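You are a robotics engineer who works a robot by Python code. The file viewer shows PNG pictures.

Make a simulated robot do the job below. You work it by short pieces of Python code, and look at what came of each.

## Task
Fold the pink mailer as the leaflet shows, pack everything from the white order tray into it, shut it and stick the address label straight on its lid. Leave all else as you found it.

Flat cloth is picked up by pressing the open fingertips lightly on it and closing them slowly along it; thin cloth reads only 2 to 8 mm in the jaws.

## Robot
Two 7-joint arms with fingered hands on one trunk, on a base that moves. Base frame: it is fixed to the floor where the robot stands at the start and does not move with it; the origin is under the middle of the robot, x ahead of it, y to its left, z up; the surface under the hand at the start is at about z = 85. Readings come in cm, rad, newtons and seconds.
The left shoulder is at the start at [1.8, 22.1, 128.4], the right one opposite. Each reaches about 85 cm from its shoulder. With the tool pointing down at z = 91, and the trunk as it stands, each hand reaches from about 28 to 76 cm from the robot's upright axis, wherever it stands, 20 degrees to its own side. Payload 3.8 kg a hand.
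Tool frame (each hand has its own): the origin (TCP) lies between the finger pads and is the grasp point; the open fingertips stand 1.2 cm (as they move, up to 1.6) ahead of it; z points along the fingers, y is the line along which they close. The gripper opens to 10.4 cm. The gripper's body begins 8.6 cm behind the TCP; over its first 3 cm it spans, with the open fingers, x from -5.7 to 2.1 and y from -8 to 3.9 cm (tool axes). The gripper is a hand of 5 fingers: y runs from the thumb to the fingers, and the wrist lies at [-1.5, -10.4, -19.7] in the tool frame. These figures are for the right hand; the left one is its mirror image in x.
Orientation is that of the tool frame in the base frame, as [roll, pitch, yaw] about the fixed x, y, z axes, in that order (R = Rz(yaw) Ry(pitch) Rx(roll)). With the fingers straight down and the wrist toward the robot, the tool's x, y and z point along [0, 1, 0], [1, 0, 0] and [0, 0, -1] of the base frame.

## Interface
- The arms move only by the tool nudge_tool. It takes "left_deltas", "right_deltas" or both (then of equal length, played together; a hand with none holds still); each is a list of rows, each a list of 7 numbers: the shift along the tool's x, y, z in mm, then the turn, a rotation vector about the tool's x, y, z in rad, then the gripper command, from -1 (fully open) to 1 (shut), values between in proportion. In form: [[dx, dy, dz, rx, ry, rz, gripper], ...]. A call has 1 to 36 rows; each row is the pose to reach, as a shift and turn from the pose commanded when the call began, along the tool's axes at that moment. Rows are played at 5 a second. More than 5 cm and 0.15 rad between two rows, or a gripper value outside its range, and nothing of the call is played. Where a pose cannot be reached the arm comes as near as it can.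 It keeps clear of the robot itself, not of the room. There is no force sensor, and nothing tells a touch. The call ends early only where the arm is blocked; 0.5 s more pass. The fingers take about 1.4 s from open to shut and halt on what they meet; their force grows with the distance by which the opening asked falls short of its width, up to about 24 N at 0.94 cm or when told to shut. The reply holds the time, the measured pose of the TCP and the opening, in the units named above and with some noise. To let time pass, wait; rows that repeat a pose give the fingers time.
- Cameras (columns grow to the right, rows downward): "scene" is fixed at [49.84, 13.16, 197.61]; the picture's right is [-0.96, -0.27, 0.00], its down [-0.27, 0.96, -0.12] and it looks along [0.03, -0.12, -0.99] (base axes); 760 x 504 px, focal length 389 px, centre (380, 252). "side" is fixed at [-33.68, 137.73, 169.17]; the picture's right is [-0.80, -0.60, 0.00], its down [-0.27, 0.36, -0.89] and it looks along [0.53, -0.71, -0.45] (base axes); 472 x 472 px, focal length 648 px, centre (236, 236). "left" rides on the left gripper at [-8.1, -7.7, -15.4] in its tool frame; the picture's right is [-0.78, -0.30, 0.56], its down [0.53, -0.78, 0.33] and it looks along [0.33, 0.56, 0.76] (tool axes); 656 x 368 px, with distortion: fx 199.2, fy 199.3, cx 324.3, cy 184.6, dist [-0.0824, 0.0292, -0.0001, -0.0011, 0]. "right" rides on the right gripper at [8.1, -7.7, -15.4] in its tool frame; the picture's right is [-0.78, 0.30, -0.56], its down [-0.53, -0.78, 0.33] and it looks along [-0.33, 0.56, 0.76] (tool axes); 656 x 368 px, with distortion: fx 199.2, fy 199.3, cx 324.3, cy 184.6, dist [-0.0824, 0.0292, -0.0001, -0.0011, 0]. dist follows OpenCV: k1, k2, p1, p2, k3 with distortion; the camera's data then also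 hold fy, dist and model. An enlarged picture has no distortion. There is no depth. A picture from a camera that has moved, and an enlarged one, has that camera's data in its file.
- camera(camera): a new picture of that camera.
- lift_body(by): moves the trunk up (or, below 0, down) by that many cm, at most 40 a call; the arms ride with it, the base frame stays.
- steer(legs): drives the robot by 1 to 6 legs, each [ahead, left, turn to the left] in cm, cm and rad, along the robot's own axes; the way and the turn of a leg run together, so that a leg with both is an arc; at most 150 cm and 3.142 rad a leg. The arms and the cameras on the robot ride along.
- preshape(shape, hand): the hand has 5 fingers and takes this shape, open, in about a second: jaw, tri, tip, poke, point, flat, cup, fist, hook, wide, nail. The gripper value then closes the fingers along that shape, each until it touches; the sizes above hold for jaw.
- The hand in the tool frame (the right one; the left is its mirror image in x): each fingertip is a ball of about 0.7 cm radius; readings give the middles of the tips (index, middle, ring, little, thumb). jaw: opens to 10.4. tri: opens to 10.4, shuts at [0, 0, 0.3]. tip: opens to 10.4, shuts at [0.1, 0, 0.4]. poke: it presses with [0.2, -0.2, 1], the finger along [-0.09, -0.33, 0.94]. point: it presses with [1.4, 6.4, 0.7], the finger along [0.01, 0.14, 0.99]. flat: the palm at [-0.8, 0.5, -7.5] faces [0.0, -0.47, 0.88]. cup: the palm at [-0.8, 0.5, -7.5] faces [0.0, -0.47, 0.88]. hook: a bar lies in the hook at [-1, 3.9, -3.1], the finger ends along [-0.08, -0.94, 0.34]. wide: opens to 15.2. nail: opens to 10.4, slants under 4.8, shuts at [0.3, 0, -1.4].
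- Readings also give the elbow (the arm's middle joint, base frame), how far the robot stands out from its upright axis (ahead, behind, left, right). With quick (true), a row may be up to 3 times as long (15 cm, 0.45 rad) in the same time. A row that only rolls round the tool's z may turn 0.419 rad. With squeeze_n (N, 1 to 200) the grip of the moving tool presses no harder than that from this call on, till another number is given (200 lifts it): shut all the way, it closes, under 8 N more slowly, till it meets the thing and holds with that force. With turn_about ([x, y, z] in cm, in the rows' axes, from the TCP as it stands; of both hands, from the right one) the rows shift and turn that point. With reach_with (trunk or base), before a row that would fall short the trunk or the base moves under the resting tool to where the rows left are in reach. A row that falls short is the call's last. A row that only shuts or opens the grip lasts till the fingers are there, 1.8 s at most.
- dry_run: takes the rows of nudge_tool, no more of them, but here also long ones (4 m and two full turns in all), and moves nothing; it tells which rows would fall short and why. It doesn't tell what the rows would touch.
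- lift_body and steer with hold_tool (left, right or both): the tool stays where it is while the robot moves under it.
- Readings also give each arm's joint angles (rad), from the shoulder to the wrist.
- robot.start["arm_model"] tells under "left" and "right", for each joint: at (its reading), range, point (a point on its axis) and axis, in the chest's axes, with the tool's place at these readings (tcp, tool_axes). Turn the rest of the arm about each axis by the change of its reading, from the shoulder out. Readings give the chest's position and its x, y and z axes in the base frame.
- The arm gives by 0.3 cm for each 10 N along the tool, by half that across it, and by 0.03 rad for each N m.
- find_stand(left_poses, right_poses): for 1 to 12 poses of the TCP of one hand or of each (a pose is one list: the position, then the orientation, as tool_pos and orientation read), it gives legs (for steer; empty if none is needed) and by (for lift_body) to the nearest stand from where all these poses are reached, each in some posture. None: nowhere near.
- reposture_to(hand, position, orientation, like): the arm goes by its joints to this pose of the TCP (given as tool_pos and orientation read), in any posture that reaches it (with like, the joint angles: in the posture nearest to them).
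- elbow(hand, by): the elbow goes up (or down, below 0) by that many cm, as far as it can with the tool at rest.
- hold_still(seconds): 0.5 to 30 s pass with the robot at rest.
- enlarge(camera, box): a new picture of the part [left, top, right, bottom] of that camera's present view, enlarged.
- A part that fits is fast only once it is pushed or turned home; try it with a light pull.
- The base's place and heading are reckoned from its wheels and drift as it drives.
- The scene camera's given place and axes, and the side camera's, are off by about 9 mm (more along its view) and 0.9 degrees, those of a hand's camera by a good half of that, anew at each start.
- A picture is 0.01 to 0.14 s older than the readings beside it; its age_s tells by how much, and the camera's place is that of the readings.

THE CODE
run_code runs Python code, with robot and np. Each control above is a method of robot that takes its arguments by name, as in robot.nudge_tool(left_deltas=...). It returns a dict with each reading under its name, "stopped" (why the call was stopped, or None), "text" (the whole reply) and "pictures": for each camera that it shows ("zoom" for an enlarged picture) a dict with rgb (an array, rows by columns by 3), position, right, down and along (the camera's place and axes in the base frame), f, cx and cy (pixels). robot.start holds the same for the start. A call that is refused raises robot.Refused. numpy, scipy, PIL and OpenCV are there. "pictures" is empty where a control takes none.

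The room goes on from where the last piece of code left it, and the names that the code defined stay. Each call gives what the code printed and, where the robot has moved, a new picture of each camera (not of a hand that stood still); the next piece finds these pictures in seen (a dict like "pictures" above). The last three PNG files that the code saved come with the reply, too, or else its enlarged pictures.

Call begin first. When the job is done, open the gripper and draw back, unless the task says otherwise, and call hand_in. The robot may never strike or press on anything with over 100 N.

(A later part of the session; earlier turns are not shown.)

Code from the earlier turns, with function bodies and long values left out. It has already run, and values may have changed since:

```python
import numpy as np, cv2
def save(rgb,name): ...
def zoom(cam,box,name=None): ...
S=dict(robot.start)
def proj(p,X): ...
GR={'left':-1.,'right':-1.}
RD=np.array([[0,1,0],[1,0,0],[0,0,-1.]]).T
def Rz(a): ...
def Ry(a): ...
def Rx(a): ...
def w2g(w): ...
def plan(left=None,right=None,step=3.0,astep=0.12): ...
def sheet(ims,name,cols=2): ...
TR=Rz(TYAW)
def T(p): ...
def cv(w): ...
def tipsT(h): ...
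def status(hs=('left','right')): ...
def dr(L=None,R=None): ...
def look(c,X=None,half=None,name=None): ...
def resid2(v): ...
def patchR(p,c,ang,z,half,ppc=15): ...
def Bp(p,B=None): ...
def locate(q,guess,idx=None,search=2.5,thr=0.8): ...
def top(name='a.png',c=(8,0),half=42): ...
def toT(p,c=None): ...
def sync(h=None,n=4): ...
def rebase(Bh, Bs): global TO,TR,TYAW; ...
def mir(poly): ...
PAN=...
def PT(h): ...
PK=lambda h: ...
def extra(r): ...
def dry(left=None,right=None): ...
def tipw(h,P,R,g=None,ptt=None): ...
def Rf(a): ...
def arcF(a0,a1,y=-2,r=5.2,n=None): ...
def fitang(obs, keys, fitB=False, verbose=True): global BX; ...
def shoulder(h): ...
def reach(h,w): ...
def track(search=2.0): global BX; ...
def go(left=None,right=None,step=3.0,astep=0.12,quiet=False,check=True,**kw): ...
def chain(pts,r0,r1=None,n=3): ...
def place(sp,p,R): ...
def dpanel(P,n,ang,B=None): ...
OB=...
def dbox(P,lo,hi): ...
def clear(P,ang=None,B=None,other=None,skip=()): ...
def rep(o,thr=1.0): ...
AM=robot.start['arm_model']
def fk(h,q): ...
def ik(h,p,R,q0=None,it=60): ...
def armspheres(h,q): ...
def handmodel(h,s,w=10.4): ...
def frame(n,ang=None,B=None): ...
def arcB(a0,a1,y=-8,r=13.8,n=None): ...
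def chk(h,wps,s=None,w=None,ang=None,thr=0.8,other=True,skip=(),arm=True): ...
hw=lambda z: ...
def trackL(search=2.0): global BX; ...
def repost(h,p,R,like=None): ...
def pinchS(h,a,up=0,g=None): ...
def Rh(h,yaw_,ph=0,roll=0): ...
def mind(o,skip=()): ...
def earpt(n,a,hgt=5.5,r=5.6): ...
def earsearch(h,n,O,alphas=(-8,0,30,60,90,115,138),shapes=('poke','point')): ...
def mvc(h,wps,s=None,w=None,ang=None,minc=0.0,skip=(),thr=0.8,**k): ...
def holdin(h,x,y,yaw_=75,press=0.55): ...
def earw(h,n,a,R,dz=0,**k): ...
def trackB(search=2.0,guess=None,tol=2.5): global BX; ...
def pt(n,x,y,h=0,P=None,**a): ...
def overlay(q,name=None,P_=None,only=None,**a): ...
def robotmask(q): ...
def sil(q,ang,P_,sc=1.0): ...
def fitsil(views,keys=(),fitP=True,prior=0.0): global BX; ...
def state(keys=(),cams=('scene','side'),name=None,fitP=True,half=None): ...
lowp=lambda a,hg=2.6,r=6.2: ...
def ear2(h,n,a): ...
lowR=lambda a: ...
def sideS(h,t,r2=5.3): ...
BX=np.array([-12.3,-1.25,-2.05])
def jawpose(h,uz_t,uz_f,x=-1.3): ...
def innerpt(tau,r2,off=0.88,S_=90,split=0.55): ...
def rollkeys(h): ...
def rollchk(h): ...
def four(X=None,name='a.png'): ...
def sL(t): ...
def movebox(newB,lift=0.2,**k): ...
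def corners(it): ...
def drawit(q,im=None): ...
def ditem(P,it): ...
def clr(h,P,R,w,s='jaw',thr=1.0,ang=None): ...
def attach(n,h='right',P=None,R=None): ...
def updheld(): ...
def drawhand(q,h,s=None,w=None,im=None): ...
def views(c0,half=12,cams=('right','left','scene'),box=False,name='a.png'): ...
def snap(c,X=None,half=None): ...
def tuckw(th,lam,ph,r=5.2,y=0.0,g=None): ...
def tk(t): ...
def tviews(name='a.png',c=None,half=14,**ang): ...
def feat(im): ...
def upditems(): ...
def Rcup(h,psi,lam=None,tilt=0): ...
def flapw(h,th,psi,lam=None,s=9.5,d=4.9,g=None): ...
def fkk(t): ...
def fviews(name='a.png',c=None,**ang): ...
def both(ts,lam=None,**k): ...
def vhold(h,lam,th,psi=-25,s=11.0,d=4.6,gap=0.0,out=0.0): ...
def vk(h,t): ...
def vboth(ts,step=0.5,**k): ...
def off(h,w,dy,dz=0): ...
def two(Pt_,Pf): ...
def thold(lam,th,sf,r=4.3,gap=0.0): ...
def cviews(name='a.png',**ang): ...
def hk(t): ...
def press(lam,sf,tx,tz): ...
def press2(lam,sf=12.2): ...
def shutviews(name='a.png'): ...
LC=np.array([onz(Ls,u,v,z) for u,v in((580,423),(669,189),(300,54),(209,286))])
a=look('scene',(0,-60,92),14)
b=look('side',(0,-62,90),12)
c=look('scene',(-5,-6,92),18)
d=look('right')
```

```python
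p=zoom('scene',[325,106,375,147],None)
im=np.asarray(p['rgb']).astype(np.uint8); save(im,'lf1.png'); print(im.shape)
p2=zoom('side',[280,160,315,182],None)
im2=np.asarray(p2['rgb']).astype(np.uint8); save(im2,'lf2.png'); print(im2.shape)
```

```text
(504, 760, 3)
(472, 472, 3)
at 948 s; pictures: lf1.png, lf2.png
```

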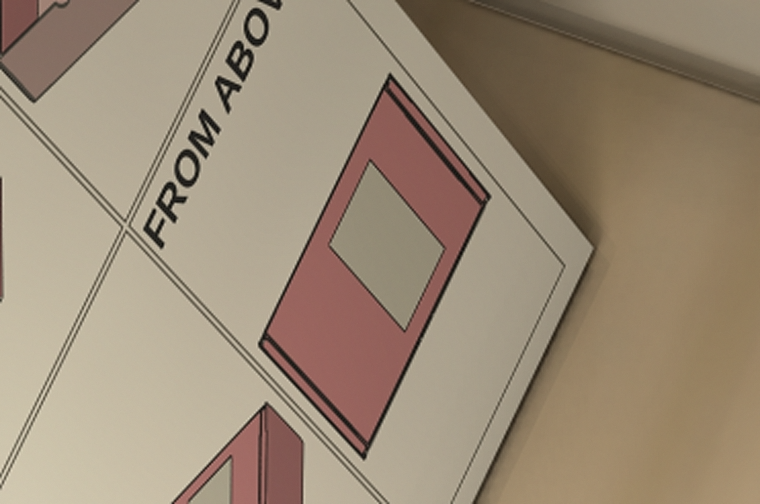

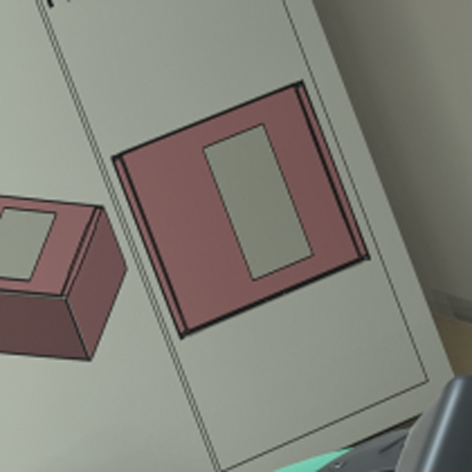

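```python
print(PAN if not callable(PAN) else '')
# outer corners: far-left, far-right, near-right, near-left in the drawing
Wd,Dp=24.4,15.6
for im_,bc,lc,nm in [(im,[(259,344),(390,74),(490,198),(365,459)],[(329,245),(370,160),(445,248),(405,331)],'r1.png'),(im2,[(112,157),(303,81),(370,259),(181,338)],[(203,149),(264,123),(313,254),(252,280)],'r2.png')]:
    H=cv2.getPerspectiveTransform(np.float32(bc),np.float32([(-Wd/2,-Dp/2),(Wd/2,-Dp/2),(Wd/2,Dp/2),(-Wd/2,Dp/2)]))
    l=cv2.perspectiveTransform(np.float32([lc]),H)[0]; print(l.round(2),l.mean(0))
    A=np.array([[25,0,380],[0,25,250],[0,0,1.]])
    save(cv2.warpPerspective(im_,A@H,(760,500),flags=cv2.INTER_CUBIC),nm)
p=zoom('side',[255,165,305,200],'lf3.png')
```

```text
{'base': (None, None, None, [(-7.7, -11.95), (-7.7, 11.95), (7.7, 11.95), (7.7, -11.95)]), 'F': ('base', (-7.7, 0), (0, 1, 0), [(-7.7, -11.6), (-7.7, 11.6), (-15, 11.6), (-15, 1), (-14, 0), (-15, -1), (-15, -11.6)]), 'B': ('base', (7.7, 0), (0, -1, 0), [(7.7, -11.6), (7.7, 11.6), (15, 11.6), (15, -11.6)]), 'FL': ('F', (0, 11.6), (1, 0, 0), [(-8, 11.6), (-8, 18.8), (-13.2, 18.8), (-14.4, 16.4), (-14.8, 11.6)]), 'FR': ('F', (0, -11.6), (-1, 0, 0), [(-8, -11.6), (-8, -18.8), (-13.2, -18.8), (-14.4, -16.4), (-14.8, -11.6)]), 'BL': ('B', (0, 11.6), (1, 0, 0), [(8, 11.6), (8, 18.8), (13.2, 18.8), (14.4, 16.4), (14.8, 11.6)]), 'BR': ('B', (0, -11.6), (-1, 0, 0), [(8, -11.6), (8, -18.8), (13.2, -18.8), (14.4, -16.4), (14.8, -11.6)]), 'lid': ('B', (15, 0), (0, -1, 0), [(15, -10.8), (15, 10.8), (30.05, 10.8), (30.05, -10.8)]), 'DL': ('lid', (0, 10.8), (1, 0, 0), [(15.3, 10.8), (15.8, 12.6), (17, 14.1), (19, 15.6), (21.6, 17.2), (27.2, 17.2), (29.3, 10.8)]), 'DR': ('lid', (0, -10.8), (-1, 0, 0), [(15.3, -10.8), (15.8, -12.6), (17, -14.1), (19, -15.6), (21.6,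 -17.2), (27.2, -17.2), (29.3, -10.8)]), 'tuck': ('lid', (30.05, 0), (0, -1, 0), [(30.05, -10.35), (30.05, 10.35), (34.8, 10.3), (36.3, 9.6), (36.9, 8.2), (36.9, -8.2), (36.3, -9.6), (34.8, -10.3)]), 'SL': ('base', (0, 11.95), (1, 0, 0), [(-7.8, 11.95), (-7.8, 19.25), (7.8, 19.25), (7.8, 11.95)]), 'SR': ('base', (0, -11.95), (-1, 0, 0), [(-7.8, -11.95), (-7.8, -19.25), (7.8, -19.25), (7.8, -11.95)]), 'TL': ('SL', (0, 19.25), (1, 0, 0), [(-7.4, 19.25), (-7.4, 19.95), (7.4, 19.95), (7.4, 19.25)]), 'TR': ('SR', (0, -19.25), (-1, 0, 0), [(-7.4, -19.25), (-7.4, -19.95), (7.4, -19.95), (7.4, -19.25)]), 'IL': ('TL', (0, 19.95), (1, 0, 0), [(-7.4, 19.95), (-7.1, 27.05), (7.1, 27.05), (7.4, 19.95)]), 'IR': ('TR', (0, -19.95), (-1, 0, 0), [(-7.4, -19.95), (-7.1, -27.05), (7.1, -27.05), (7.4, -19.95)])}
[[-1.85 -5.74]
 [ 5.87 -5.76]
 [ 5.98  5.68]
 [-1.77  5.66]] [ 2.06 -0.04]
[[-1.87 -5.68]
 [ 6.02 -5.8 ]
 [ 5.97  5.62]
 [-1.95  5.67]] [ 2.04 -0.05]
at 948 s; pictures: r1.png, r2.png, lf3.png
```

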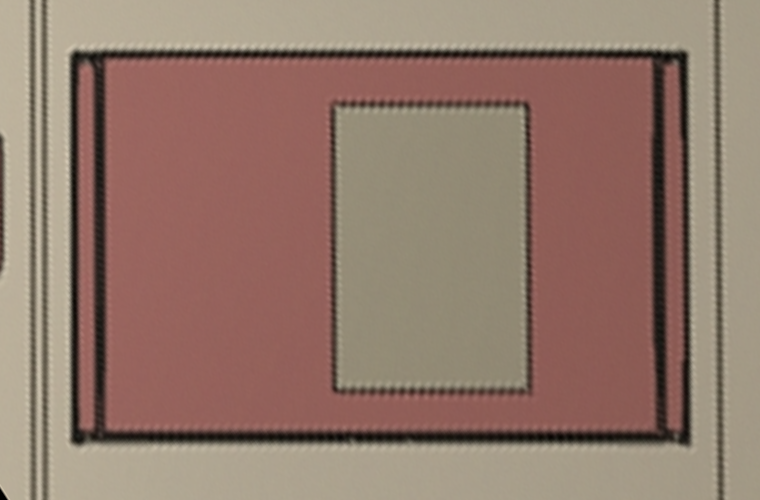

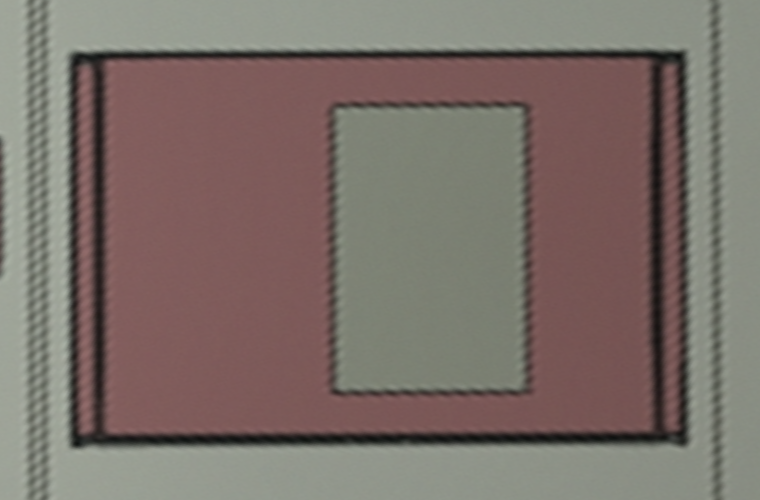

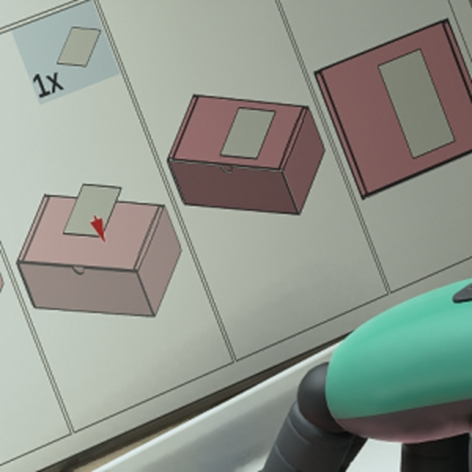

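```python
np.set_printoptions(suppress=True,precision=2,linewidth=160)
print(handmodel('right','tri',0.1).round(1))
OB['disp']=([-2.5,-69.2,85],[8.5,-57.3,92.4]); OB['lip']=([-3.6,-68.2,92.1],[-2.4,-58.2,92.4])
def RL(yaw,ph,roll=0): return Rz(-1.2)@Rz(yaw)@Ry(-ph)@Rx(-roll)@RD
for yaw in (0,-10,-20):
  for ph in (70,80):
    R=RL(yaw,ph); p=np.array([-5.0,-62.3,92.46])
    P=place(handmodel('right','tri',3),p,R)
    print(yaw,ph,reach('right',(p,R)),rep(clear(P),4))
```

```text
[[ -4.2   1.8  -8.4   1.3]
 [ -4.1   0.3  -9.1   1.3]
 [ -3.9  -1.1  -9.8   1.3]
 [ -3.8  -2.6 -10.5   1.3]
 [ -3.7  -4.  -11.2   1.3]
 [ -3.5  -5.5 -11.9   1.3]
 [ -2.5   1.8  -8.4   1.3]
 [ -2.4   0.3  -9.1   1.3]
 [ -2.4  -1.1  -9.8   1.3]
 [ -2.4  -2.6 -10.5   1.3]
 [ -2.3  -4.  -11.2   1.3]
 [ -2.2  -5.5 -11.9   1.3]
 [ -0.8   1.8  -8.4   1.3]
 [ -0.8   0.3  -9.1   1.3]
 [ -0.9  -1.1  -9.8   1.3]
 [ -0.9  -2.6 -10.5   1.3]
 [ -0.9  -4.  -11.2   1.3]
 [ -1.   -5.5 -11.9   1.3]
 [  0.7   1.8  -8.4   1.3]
 [  0.6   0.3  -9.1   1.3]
 [  0.5  -1.1  -9.8   1.3]
 [  0.4  -2.6 -10.5   1.3]
 [  0.3  -4.  -11.2   1.3]
 [  0.1  -5.5 -11.9   1.3]
 [ -1.5  -6.5 -13.5   2.8]
 [ -1.5  -8.  -16.    3.6]
 [ -1.5 -10.4 -19.7   4.6]
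 [  8.6  -8.5 -16.5   2.2]
 [  5.   -8.5 -16.    1. ]
 [  0.6   2.7  -7.9   0.9]
 [  0.6   2.4  -6.8   0.9]
 [  0.6   2.1  -5.6   0.8]
 [  0.6   1.8  -4.5   0.8]
 [  0.6   1.5  -3.3   0.8]
 [  0.6   1.3  -2.1   0.8]
 [  0.6   1.1  -0.9   0.8]
 [  0.6   0.9  -0.3   0.8]
 [ -1.1   3.   -7.7   0.9]
 [ -1.1   3.   -6.5   0.9]
 [ -1.1   3.   -5.4   0.8]
 [ -1.1   2.9  -4.2   0.8]
 [ -1.1   2.9  -3.    0.8]
 [ -1.1   2.4  -1.9   0.8]
 [ -1.1   1.9  -0.7   0.8]
 [ -1.1   1.3  -0.2   0.8]
 [ -2.8   2.7  -7.9   0.9]
 [ -2.8   2.6  -6.8   0.9]
 [ -2.8   2.6  -5.7   0.8]
 [ -2.8   2.5  -4.6   0.8]
 [ -2.8   2.4  -3.6   0.8]
 [ -2.7   1.1  -3.6   0.8]
 [ -2.5  -0.2  -3.6   0.8]
 [ -2.4  -0.4  -4.5   0.8]
 [ -4.5   2.   -8.3   0.9]
 [ -4.5   2.1  -7.2   0.9]
 [ -4.5   2.2  -6.2   0.8]
 [ -4.5   2.3  -5.1   0.8]
 [ -4.5   2.4  -4.    0.8]
 [ -4.3   1.1  -4.    0.8]
 [ -4.   -0.2  -4.1   0.8]
 [ -3.9  -0.4  -5.1   0.8]
 [  0.3  -3.2  -9.3   1.4]
 [  0.2  -3.2  -8.2   1.3]
 [  0.2  -3.3  -7.1   1.2]
 [  0.1  -3.3  -6.    1.2]
 [  0.   -3.3  -4.9   0.8]
 [  0.   -3.   -3.8   0.8]
 [  0.   -2.6  -2.7   0.8]
 [  0.   -2.2  -1.6   0.8]
 [  0.   -1.8  -1.    0.8]
 [  0.   -1.3  -0.3   0.8]
 [  0.6   0.8   0.4   0.7]
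 [ -1.1   0.8   0.4   0.7]
 [ -2.4  -0.6  -5.5   0.7]
 [ -3.8  -0.6  -6.2   0.7]
 [  0.   -0.8   0.3   0.7]]
0 70 [55.5] {'table': (3.87, -52), 'wall': (2.06, -50), 'disp': (1.71, -4), 'lip': (1.29, -4)}
0 80 [58.3] {'table': (1.42, -52), 'wall': (2.04, -50), 'disp': (1.89, -1), 'lip': (1.53, -4)}
-10 70 [53.2] {'table': (3.87, -52), 'wall': (3.08, -19), 'disp': (1.67, -5), 'lip': (1.29, -5)}
-10 80 [56.2] {'table': (1.42, -52), 'wall': (3.19, -19), 'disp': (1.89, -1), 'trayR': (3.94, -53), 'trayN': (3.22, -49), 'trayB': (3.46, -49), 'lip': (1.51, -5)}
-20 70 [51.6] {'table': (3.33, -49), 'wall': (3.79, -19), 'disp': (1.64, -5), 'trayR': (3.16, -53), 'trayN': (2.06, -49), 'trayB': (3.91, -49), 'lip': (1.29, -5)}
-20 80 [54.7] {'table': (0.24, -49), 'wall': (4.0, -19), 'disp': (1.88, -1), 'trayR': (1.83, -53), 'trayN': (0.92, -49), 'trayB': (1.33, -49), 'lip': (1.5, -5)}
at 948 s; pictures: none, as the robot has not moved
```

```python
g3=w2g(3.5)
W1=[((-15,-20,106),RL(0,20),g3),((-13,-45,104),RL(-5,50),g3),((-11,-58,100),RL(-5,75),g3),((-10,-62.7,95),RL(-5,75),g3),((-5,-62.7,92.5),RL(-5,75),g3)]
chk('right',W1,w=3.5,thr=3)
print(dr(R=W1))
q=None
for p,R,g in plan(right=cv(W1),step=2,astep=0.1)['right'][::4]:
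    q,e=ik('right',T(p),TR.T@R,q); print(T(p).round(0),q.round(2),round(e,3),fk('right',q)[2][3].round(0))
print(AM['right']['range'])
```

```text
right 34 steps; reach 22.4 55.9 {'wall': (2.4, -19, 30), 'lip': (1.68, -5, 33), 'table': (2.71, -52, 33), 'disp': (2.06, -5, 33)}
10 rows: ['right hand would fall short: row 2, 3, 4, 5, 6, 7, 8, 9, 10 (row 2: joint 4 at its end (1 is at the shoulder); short by 0.8 cm and 0.017 rad; another posture of the arm reaches the last pose; with reach_with the robot looks for a place from which the rows are in reach)']
{'stopped': None, 'text': 'right hand would fall short: row 2, 3, 4, 5, 6, 7, 8, 9, 10 (row 2: joint 4 at its end (1 is at the shoulder); short by 0.8 cm and 0.017 rad; another posture of the arm reaches the last pose; with reach_with the robot looks for a place from which the rows are in reach)\nright fingertips at the last pose, as now bent (base frame): [[44.8, -32.9, 95.4], [44.5, -34.6, 95.4], [37.6, -35.1, 93.1], [36.7, -36.0, 93.2], [42.9, -33.4, 89.1]]', 'right hand would fall short': 'row 2, 3, 4, 5, 6, 7, 8, 9, 10 (row 2: joint 4 at its end (1 is at the shoulder); short by 0.8 cm and 0.017 rad; another posture of the arm reaches the last pose; with reach_with the robot looks for a place from which the rows are in reach)', 'right fingertips at the last pose, as now bent (base frame)': [[44.8, -32.9, 95.4], [44.5, -34.6, 95.4], [37.6, -35.1, 93.1], [36.7, -36.0, 93.2], [42.9, -33.4, 89.1]], 'pictures': {}}
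[-15. -10. 102.] [ 1.02  0.54 -1.1   2.25  0.41 -1.83  1.26] 0.0 [-33. -41. 108.]
[-15. -17. 105.] [ 0.97  0.81 -1.    2.45  0.38 -1.71  1.22] 0.002 [-37. -48. 110.]
[-15. -24. 106.] [ 0.83  1.18 -0.89  2.49  0.32 -1.42  1.27] 0.149 [-45. -55. 114.]
[-14. -32. 105.] [ 0.64  1.61 -0.86  2.49  0.05 -1.04  1.58] 0.21 [-53. -58. 122.]
[-13. -39. 104.] [ 0.59  1.84 -1.03  2.49 -0.45 -0.87  2.05] 0.019 [-57. -57. 128.]
[-13. -47. 103.] [ 0.61  1.87 -1.23  2.3  -0.95 -0.91  2.48] 0.0 [-58. -57. 128.]
[-12. -54. 101.] [ 0.58  1.7  -1.35  1.93 -1.33 -1.14  2.82] 0.0 [-56. -58. 123.]
[-10. -60.  98.] [ 0.4   1.5  -1.21  1.55 -1.49 -1.27  2.98] 0.057 [-53. -57. 118.]
[ -7. -63.  93.] [ 0.54  1.29 -1.3   1.23 -1.57 -1.22  2.98] 0.166 [-50. -56. 113.]
[[-1.15192, 2.96706], [-0.40143, 2.56563], [-2.56563, 2.56563], [0.03491, 2.51327], [-2.86234, 2.86234], [-2.00713, 2.00713], [-3.00197, 3.00197]]
at 948 s; pictures: scene, side
```

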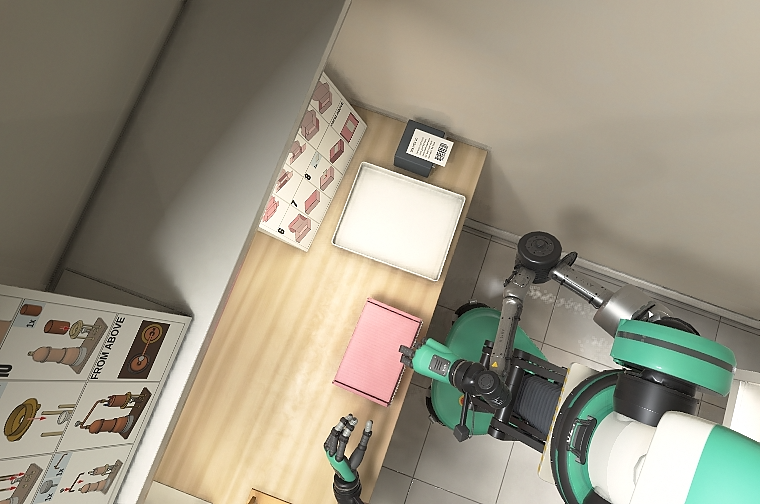

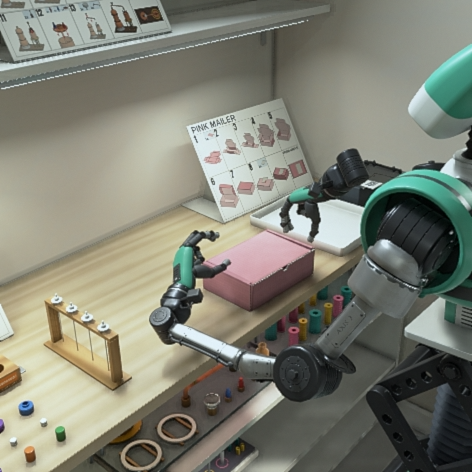

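```python
rng=np.random.default_rng(0); rg=np.array(AM['right']['range'])
def sols(h,p,R,n=60):
    rg=np.array(AM[h]['range']); o=[]
    for _ in range(n):
        q,e=ik(h,np.array(p,float),R,rg[:,0]+(rg[:,1]-rg[:,0])*(0.1+0.8*rng.random(7)),it=120)
        if e<0.005: o.append((np.minimum(q-rg[:,0],rg[:,1]-q).min(),q,fk(h,q)[2][3]))
    o.sort(key=lambda a:(np.sign(a[1][5]),a[1][2]))
    last=None
    for m,q,el in o:
        if last is None or abs(q-last).max()>0.3: print('  %.2f'%m,q.round(2),el.round(0)); last=q
print('pick'); sols('right',(-5,-62.7,92.5),RL(-5,75))
print('lay'); sols('right',Bp([-4.7,-2,96]),RL(-5,70))
```

```text
pick
  0.04 [ 0.05  0.96 -0.28  1.11 -2.24 -0.9  -2.96] [-53. -52. 105.]
  0.10 [ 0.01  0.73  0.09  1.11 -2.76 -0.78 -2.73] [-54. -48. 100.]
  0.61 [ 0.32  0.2   0.89  1.11  2.11 -0.95 -2.08] [-47. -37.  95.]
  0.48 [ 0.54  0.08  1.24  1.11  1.67 -1.17 -2.  ] [-41. -34.  97.]
  0.45 [ 0.76  0.05  1.56  1.11  1.33 -1.36 -2.01] [-37. -33. 100.]
  0.47 [ 0.96  0.07  1.85  1.11  1.02 -1.53 -2.08] [-33. -34. 103.]
  0.31 [ 1.2   0.19  2.22  1.11  0.6  -1.7  -2.24] [-31. -37. 108.]
  0.02 [ 1.37  0.37  2.54  1.11  0.18 -1.78 -2.45] [-30. -41. 113.]
  0.62 [ 1.02  1.2  -1.95  1.11  1.76  1.33  0.07] [-46. -55. 114.]
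  0.75 [ 0.77  1.22 -1.57  1.11  1.62  1.25  0.06] [-47. -55. 112.]
  0.85 [ 0.47  1.19 -1.13  1.1   1.45  1.16  0.06] [-49. -55. 110.]
  0.97 [ 0.2   1.11 -0.67  1.11  1.21  1.03  0.09] [-51. -54. 108.]
  1.07 [ 0.06  0.98 -0.34  1.1   0.95  0.92  0.17] [-53. -52. 105.]
  1.07 [ 0.01  0.82 -0.05  1.1   0.6   0.82  0.31] [-54. -50. 102.]
  0.89 [ 0.09  0.49  0.43  1.11 -0.24  0.76  0.73] [-52. -43.  97.]
  0.75 [ 0.18  0.34  0.64  1.1  -0.63  0.83  0.91] [-50. -40.  96.]
  0.59 [ 0.34  0.19  0.92  1.11 -1.07  0.97  1.08] [-46. -36.  95.]
  0.50 [ 0.49  0.1   1.16  1.11 -1.38  1.12  1.14] [-42. -34.  96.]
  0.45 [ 0.69  0.05  1.45  1.1  -1.7   1.3   1.14] [-38. -33.  99.]
  0.38 [ 1.1   0.13  2.06  1.11 -2.35  1.63  0.98] [-31. -35. 106.]
lay
  0.02 [ 1.28  0.28 -2.15  1.82 -0.69 -1.99  2.01] [-29. -34. 110.]
  0.44 [ 0.7   0.44 -1.54  1.82 -1.23 -1.57  1.71] [-39. -38. 100.]
  0.70 [ 0.35  0.37 -1.18  1.82 -1.48 -1.28  1.65] [-46. -36.  95.]
  0.38 [-0.15 -0.02 -0.65  1.82 -2.08 -0.73  1.79] [-59. -26.  93.]
  0.02 [-0.36 -0.38 -0.41  1.82 -2.84 -0.49  2.29] [-64. -16.  97.]
  0.02 [ 1.28  0.28 -2.15  1.82  2.45  1.99 -1.13] [-29. -34. 110.]
  0.70 [ 0.28  0.34 -1.11  1.82  1.61  1.22 -1.5 ] [-48. -36.  95.]
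  0.49 [-0.06  0.08 -0.75  1.82  1.23  0.85 -1.43] [-57. -29.  93.]
  0.26 [-0.23 -0.14 -0.56  1.82  0.86  0.62 -1.24] [-61. -23.  94.]
  0.09 [-0.33 -0.31 -0.45  1.82  0.49  0.52 -0.99] [-63. -18.  96.]
at 948 s; pictures: none, as the robot has not moved
```

```python
pA=np.array([-4,-18,107.]); RA_=RL(0,10)
pB=np.array([-1,-30,111.]); RB_=RL(0,70)
qa,e=ik('right',pA,RA_); print(qa,e,reach('right',(pA,RA_)))
qb,e=ik('right',pB,RB_,[0.28,0.6,-0.8,1.82,1.3,1.0,-0.8],it=200); print(qb,e,reach('right',(pB,RB_)),fk('right',qb)[2][3])
sols('right',pB,RB_)
for t in np.linspace(0,1,11):
    q=qa+(qb-qa)*t; p,R,pts,_=fk('right',q)
    P=np.r_[armspheres('right',q),place(handmodel('right','tri',5),p,R)]
    print(p.round(0),pts[3].round(0),rep(clear(P),8))
```

```text
[ 1.09  0.66 -0.88  2.    0.56 -1.59  0.95] 5.053771527640018e-05 [38.6]
[ 0.24  0.88 -0.44  2.14  2.23  0.7  -1.53] 0.0006133101924315434 [35.1] [-49.56 -50.16 103.35]
  0.22 [ 1.92  1.1  -2.35  2.14 -0.72 -1.28  2.24] [-41. -54. 124.]
  0.37 [ 1.41  1.22 -1.77  2.14 -0.81 -1.14  2.08] [-43. -55. 119.]
  0.37 [ 0.76  1.18 -1.07  2.14 -0.87 -0.98  1.91] [-46. -54. 113.]
  0.37 [ 0.34  0.99 -0.57  2.14 -0.91 -0.79  1.72] [-48. -52. 106.]
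  0.37 [ 0.08  0.44 -0.13  2.14 -0.71 -0.39  1.06] [-52. -40.  96.]
  0.37 [ 0.06  0.3  -0.06  2.14 -0.51 -0.32  0.75] [-53. -37.  94.]
  0.37 [ 0.06  0.19 -0.01  2.14 -0.27 -0.28  0.44] [-53. -34.  93.]
  0.37 [ 0.06  0.06  0.04  2.14  0.08 -0.26 -0.01] [-52. -30.  93.]
  0.36 [ 0.07 -0.04  0.09  2.14  0.33 -0.28 -0.34] [-52. -27.  93.]
  0.10 [ 0.11 -0.3   0.21  2.14  0.74 -0.41 -0.94] [-51. -20.  94.]
  0.11 [-0.83  2.45  0.27  2.14 -0.49 -1.53  2.6 ] [-36. -47. 134.]
  0.06 [-1.09  2.11  0.64  2.14 -0.68 -1.34  2.31] [-39. -53. 127.]
  0.14 [ 1.99  1.07 -2.43  2.14  2.44  1.31 -0.87] [-40. -53. 125.]
  0.37 [ 1.72  1.17 -2.11  2.14  2.38  1.22 -0.98] [-42. -54. 122.]
  0.37 [ 1.24  1.22 -1.59  2.14  2.32  1.1  -1.11] [-44. -55. 117.]
  0.37 [ 0.58  1.13 -0.86  2.14  2.26  0.92 -1.29] [-47. -54. 110.]
  0.02 [ 0.06  0.2  -0.02  2.14  2.84  0.28 -2.67] [-53. -34.  93.]
  0.25 [ 0.08 -0.15  0.14  2.14 -2.59  0.33  2.5 ] [-52. -24.  93.]
  0.02 [ 0.13 -0.38  0.25  2.14 -2.34  0.46  2.08] [-51. -18.  95.]
  0.08 [-1.07  2.12  0.62  2.14  2.47  1.35 -0.82] [-39. -53. 127.]
[ -4. -18. 107.] [-34. -45. 111.] {}
[ -6. -14. 105.] [-35. -45. 109.] {}
[ -7. -10. 105.] [-36. -46. 108.] {}
[ -9.  -8. 106.] [-38. -46. 107.] {}
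[ -9.  -6. 108.] [-39. -47. 106.] {}
[ -9.  -6. 111.] [-41. -48. 105.] {}
[ -8.  -8. 114.] [-43. -48. 104.] {}
[ -6. -11. 116.] [-44. -49. 104.] {}
[ -3. -17. 116.] [-46. -49. 104.] {}
[ -2. -23. 115.] [-48. -50. 103.] {}
[ -1. -30. 111.] [-50. -50. 103.] {}
at 948 s; pictures: none, as the robot has not moved
```

```python
pA=np.array([-4,-24,107.]); RA_=RL(0,10)
pB=np.array([-3,-42,107.]); RB_=RL(0,72)
qa,e=ik('right',pA,RA_); print(qa,e,reach('right',(pA,RA_)))
qb,e=ik('right',pB,RB_,[0.3,1.0,-0.6,1.9,1.7,0.9,-0.7],it=200); print(qb,e,reach('right',(pB,RB_)),fk('right',qb)[2][3])
for t in np.linspace(0,1,11):
    q=qa+(qb-qa)*t; p,R,pts,_=fk('right',q)
    P=np.r_[armspheres('right',q),place(handmodel('right','tri',5),p,R)]
    print(p.round(0),pts[3].round(0),rep(clear(P),9))
mvc('right',[((-10,-10,104),RL(0,8),GR['right']),(pA,RA_,GR['right'])])
repost('right',pB,RB_,like=[float(a) for a in qb])
```

```text
[ 1.03  0.83 -0.8   2.04  0.66 -1.5   0.88] 0.001141511378004211 [37.7]
[ 0.1   1.35 -0.51  2.    1.89  0.85 -0.74] 2.3906860491150483e-05 [38.5] [-52.77 -56.57 114.57]
[ -4. -24. 107.] [-37. -49. 112.] {}
[ -4. -22. 105.] [-39. -50. 111.] {}
[ -5. -20. 103.] [-41. -51. 110.] {}
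[ -5. -19. 103.] [-43. -52. 110.] {'FR': (8.9, -1), 'lid': (8.86, -1), 'DR': (8.86, -1), 'SR': (8.33, -1), 'TR': (8.33, -1), 'IR': (8.56, -1)}
[ -5. -19. 103.] [-44. -53. 110.] {'FR': (8.75, -1), 'lid': (8.66, -1), 'DR': (8.66, -1), 'SR': (8.15, -1), 'TR': (8.15, -1), 'IR': (8.37, -1)}
[ -5. -20. 104.] [-46. -54. 110.] {'SR': (8.78, -1), 'TR': (8.78, -1)}
[ -4. -22. 105.] [-48. -54. 111.] {}
[ -3. -25. 106.] [-50. -55. 111.] {'wall': (8.5, -77)}
[ -3. -30. 107.] [-51. -56. 112.] {'wall': (7.9, -77)}
[ -2. -36. 107.] [-52. -56. 113.] {'wall': (7.38, -77)}
[ -3. -42. 107.] [-53. -57. 115.] {'wall': (6.93, -77)}
right 12 steps; reach 34.3 37.7 {}
right T [ -4.02 -24.08 106.95] err [-0.02 -0.08 -0.05] aerr 0.001 w 4.95 elb [-37. -49. 112.] q [ 1.07  0.86 -0.84  2.05  0.68 -1.48  0.9 ]
Traceback (most recent call last):
  File "code191", line 10, in <module>
    repost('right',pB,RB_,like=[float(a) for a in qb])
    ~~~~~~^^^^^^^^^^^^^^^^^^^^^^^^^^^^^^^^^^^^^^^^^^^^
  File "code57", line 6, in repost
    r=upd(robot.reposture_to(hand=h,position=[float(a) for a in W(p)],orientation=[float(a) for a in R2rpy(TR@R)],like=like or QN[h])); print(r['stopped'],extra(r)); sync(h); status([h])
          ~~~~~~~~~~~~~~~~~~^^^^^^^^^^^^^^^^^^^^^^^^^^^^^^^^^^^^^^^^^^^^^^^^^^^^^^^^^^^^^^^^^^^^^^^^^^^^^^^^^^^^^^^^^^^^^^^^^^^^^^^^^
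Refused: it found no way there; nothing moved
at 950 s; pictures: scene, right, side
```

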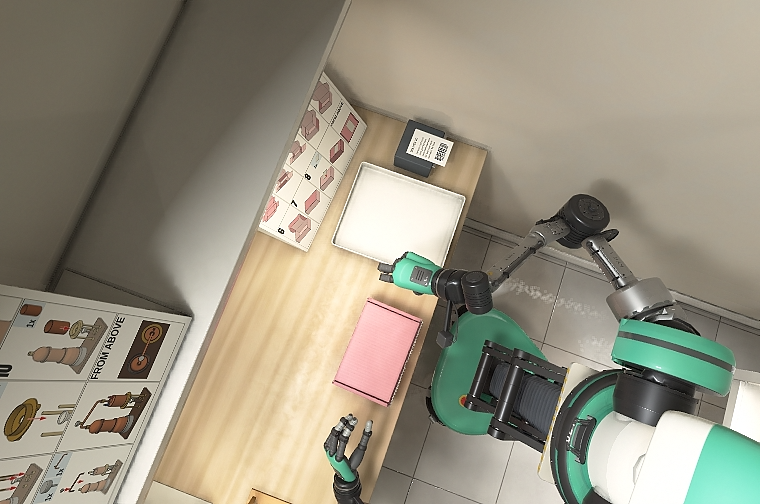

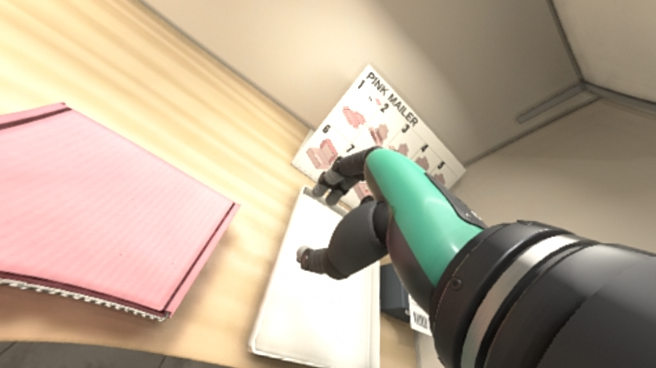

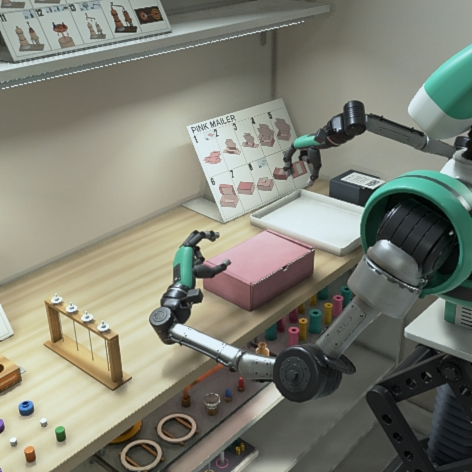

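```python
qa=np.array(S['right_joint angles'])
qb=np.array([0.3,1.25,-0.65,1.95,1.75,0.9,-0.65]); p,R,pts,_=fk('right',qb); print(p,R.round(2),pts[3])
qm=np.array([0.75,1.12,-0.75,2.0,1.2,0.0,0.15])
for a_,b_ in((qa,qm),(qm,qb)):
  for t in np.linspace(0,1,5):
    q=a_+(b_-a_)*t; p,R,pts,_=fk('right',q)
    P=np.r_[armspheres('right',q),place(handmodel('right','tri',5),p,R)]
    print(p.round(0),R[:,2].round(1),R[:,1].round(1),pts[3].round(0),rep(clear(P),9))
p,R,_,_=fk('right',qm)
try: repost('right',p,R,like=[float(a) for a in qm])
except robot.Refused as e: print(e)
```

```text
[ -1.45 -39.24 110.06] [[-0.03  0.16  0.99]
 [ 1.   -0.04  0.04]
 [ 0.05  0.99 -0.16]] [-50.7  -55.54 111.92]
[ -4. -24. 107.] [ 0.2 -0.  -1. ] [ 1.  -0.   0.2] [-37. -49. 112.] {}
[ -3. -21. 106.] [ 0.2  0.2 -1. ] [0.9 0.2 0.3] [-39. -51. 112.] {}
[ -3. -18. 108.] [ 0.3  0.3 -0.9] [0.8 0.4 0.5] [-41. -52. 112.] {}
[ -2. -18. 111.] [ 0.5  0.5 -0.7] [0.6 0.4 0.7] [-43. -53. 112.] {}
[ -2. -20. 115.] [ 0.6  0.6 -0.5] [0.4 0.3 0.9] [-45. -54. 112.] {}
[ -2. -20. 115.] [ 0.6  0.6 -0.5] [0.4 0.3 0.9] [-45. -54. 112.] {}
[ -1. -22. 114.] [ 0.7  0.6 -0.4] [0.3 0.2 0.9] [-46. -54. 112.] {}
[ -1. -27. 114.] [ 0.8  0.5 -0.3] [0.3 0.1 1. ] [-48. -55. 112.] {'wall': (8.72, -77)}
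[ -1. -33. 112.] [ 0.9  0.3 -0.2] [ 0.2 -0.   1. ] [-49. -55. 112.] {'wall': (8.33, -77)}
[ -1. -39. 110.] [ 1.   0.  -0.2] [ 0.2 -0.   1. ] [-51. -56. 112.] {'wall': (7.96, -77)}
None []
right T [ -1.61 -19.73 114.73] err [ 0.  0. -0.] aerr 0.000 w 4.95 elb [-45. -54. 113.] q [ 0.79  1.13 -0.79  2.    1.09  0.01  0.28]
at 955 s; pictures: scene, right, side
```

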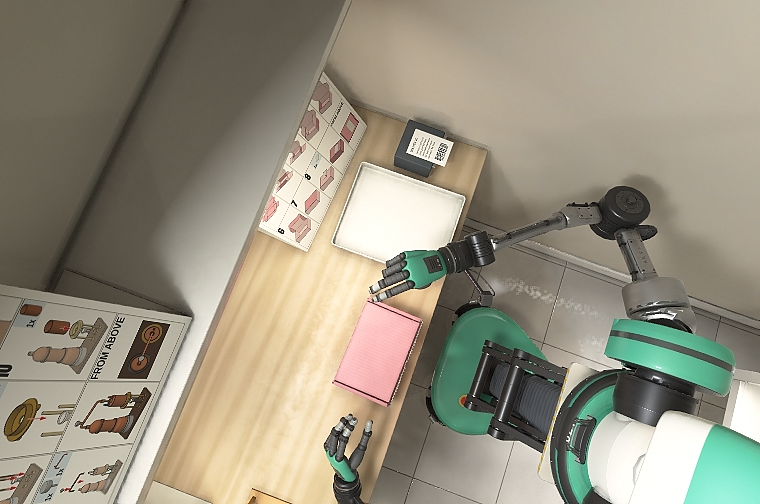

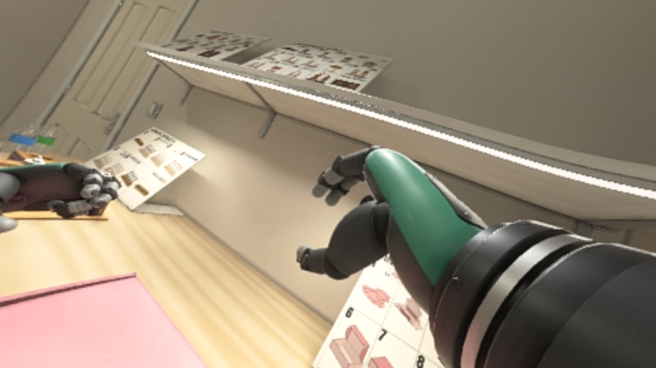

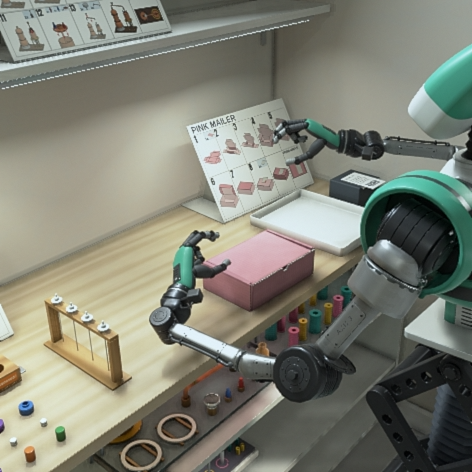

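```python
p,R,_,_=fk('right',qb)
try: repost('right',p,R,like=[float(a) for a in qb])
except robot.Refused as e: print(e)
W1=[((-8,-50,104),RL(-5,75),g3),((-11,-60,99),RL(-5,75),g3),((-10,-62.3,95),RL(-5,75),g3),((-5,-62.7,92.5),RL(-5,75),g3)]
chk('right',W1,w=3.5,thr=3)
_=dr(R=W1)
```

```text
it found no way there; nothing moved
right 29 steps; reach 35.8 55.7 {'wall': (2.4, -19, 28), 'lip': (1.68, -5, 28), 'table': (2.71, -52, 28), 'disp': (2.06, -5, 28)}
9 rows: ['every row is in reach']
at 955 s; pictures: scene, side
```

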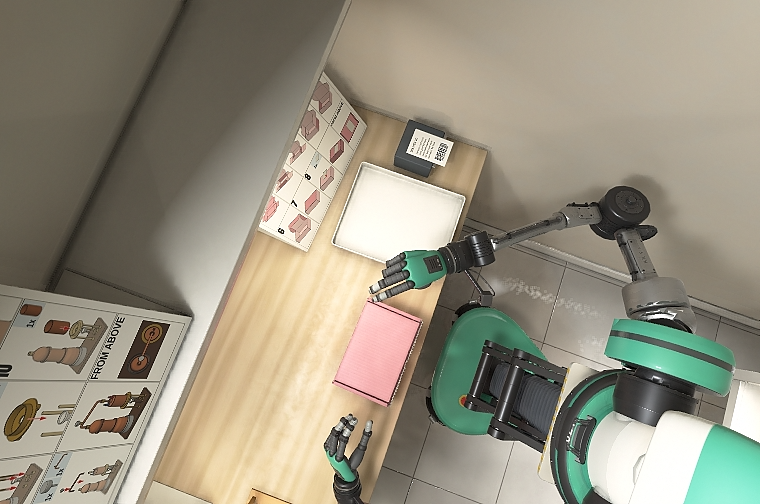

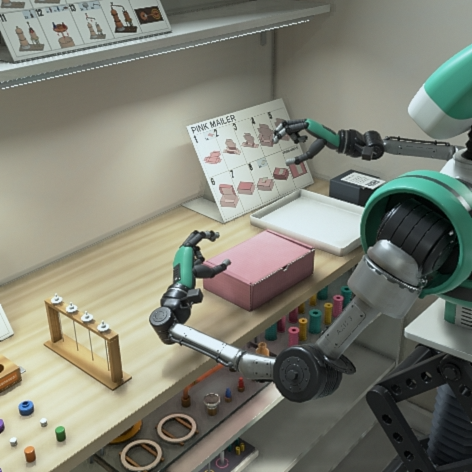

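```python
q0=np.array(S['right_joint angles']); wp=[]
for t in (0.25,0.5,0.75,1):
    p,R,_,_=fk('right',q0+(qb-q0)*t); wp.append((p,R,g3))
mvc('right',wp[:2],w=3.5,step=2.5)
mvc('right',wp[2:],w=3.5,step=2.5)
```

```text
right 5 steps; reach 38.8 39.2 {}
right T [ -1.37 -26.37 113.74] err [-0.16 -0.   -0.08] aerr 0.005 w 3.35 elb [-49. -53. 108.] q [ 0.34  1.06 -0.46  1.97  1.22  0.33 -0.09]
right 7 steps; reach 39.3 39.9 {}
right T [ -1.58 -39.32 109.88] err [-0.13 -0.06 -0.16] aerr 0.002 w 3.35 elb [-55. -49. 101.] q [-0.03  0.79 -0.08  1.95  1.39  0.47 -0.65]
at 958 s; pictures: scene, right, side
```

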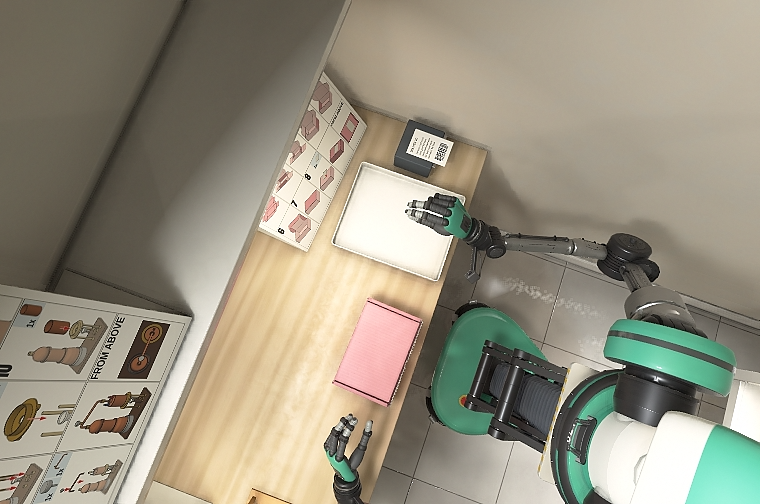

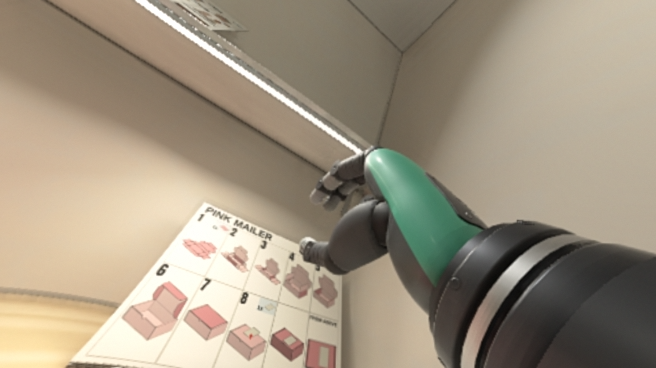

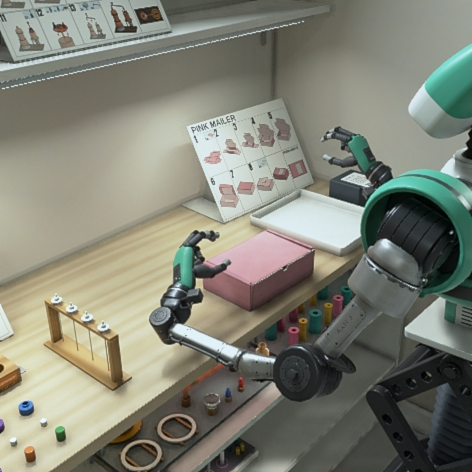

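```python
mvc('right',[((-8,-50,104),RL(-5,75),g3),((-11,-57,98),RL(-5,75),g3)],w=3.5,step=2.5,thr=3)
a=look('right',(-4,-63,92.4),8); b=look('scene',(-8,-62,92),18); c=look('side',(-6,-62,92),14); d=look('right')
sheet([a,b,c,d],'s1.png'); A1=a
```

```text
right 12 steps; reach 39.6 46.0 {}
right T [-11.16 -56.82  97.74] err [-0.16  0.18 -0.26] aerr 0.006 w 3.35 elb [-62. -53. 108.] q [-0.56  1.01  0.16  1.68  1.15  0.83 -0.12]
at 960 s; pictures: scene, right, side, s1.png
```

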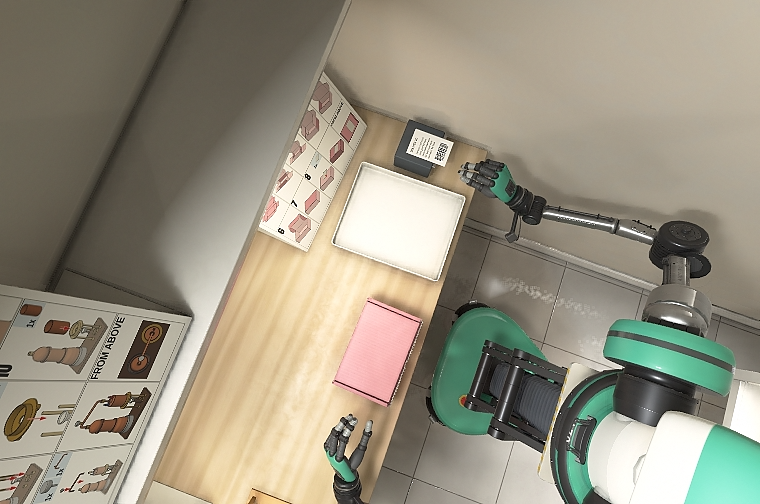

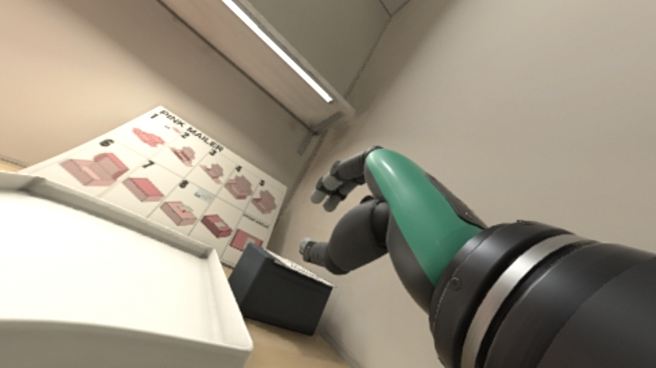

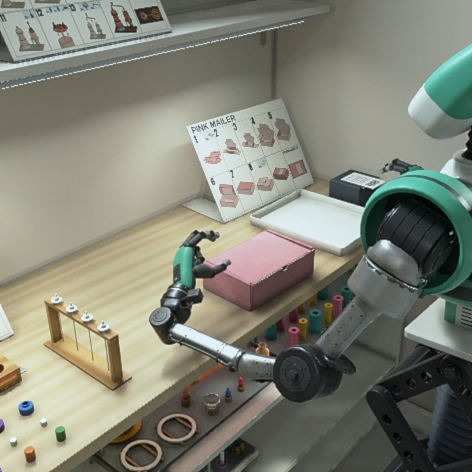

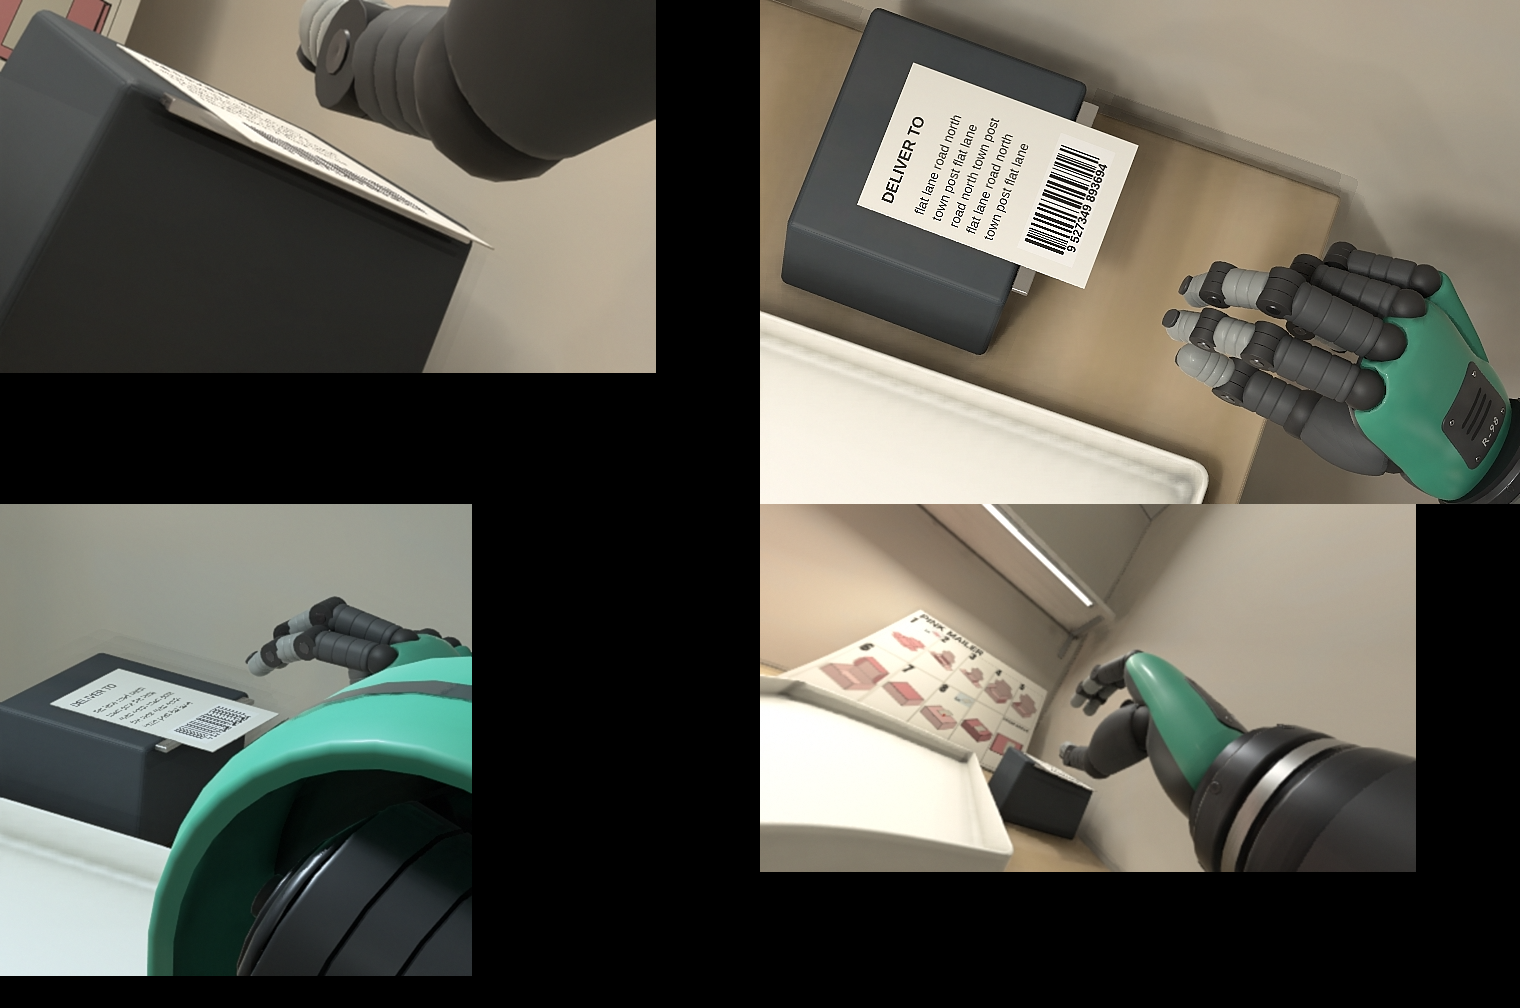

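```python
def dl(q,C=None,tips=('right',),col=(255,0,0),im=None):
    im=(np.asarray(q['rgb']).astype(np.uint8) if im is None else im).copy()
    if C is not None:
        uv=proj(q,np.array(C)); cv2.polylines(im,[np.round(uv*8).astype(np.int32)],True,col,1,cv2.LINE_AA,3)
    for h in tips:
        tp=np.array(tipsT(h))
        for k in (0,1,4):
            d=(tp[k]-q['position'])@q['along']
            if d>1:
                u,v=proj(q,tp[k])[0]; cv2.circle(im,(int(u),int(v)),int(0.7*q['f']/d),(0,255,255),1,cv2.LINE_AA)
    return im
mvc('right',[((-10.5,-61,95),RL(-5,75),g3),((-9,-62.5,92.6),RL(-5,75),g3)],w=3.5,step=1.5,thr=3)
print(np.array(tipsT('right')).round(2))
a=look('right',(-6,-63,92.4),7); b=look('scene',(-8,-62,92),14); c=look('side',(-6,-62,92),10); d=look('right')
sheet([dl(q,LC) for q in(a,b,c,d)],'s1.png'); A2=a
```

```text
right 5 steps; reach 47.5 53.7 {'wall': (2.6, -19, 4)}
right T [ -9.2  -62.36  92.37] err [-0.2   0.14 -0.23] aerr 0.005 w 3.35 elb [-57. -53. 105.] q [-0.19  0.99 -0.14  1.26  0.96  0.94  0.13]
[[ -8.13 -61.62  94.62]
 [ -8.3  -63.35  94.72]
 [-15.07 -64.22  93.12]
 [-15.75 -65.34  93.17]
 [ -9.55 -62.34  89.83]]
at 962 s; pictures: scene, right, side, s1.png
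```

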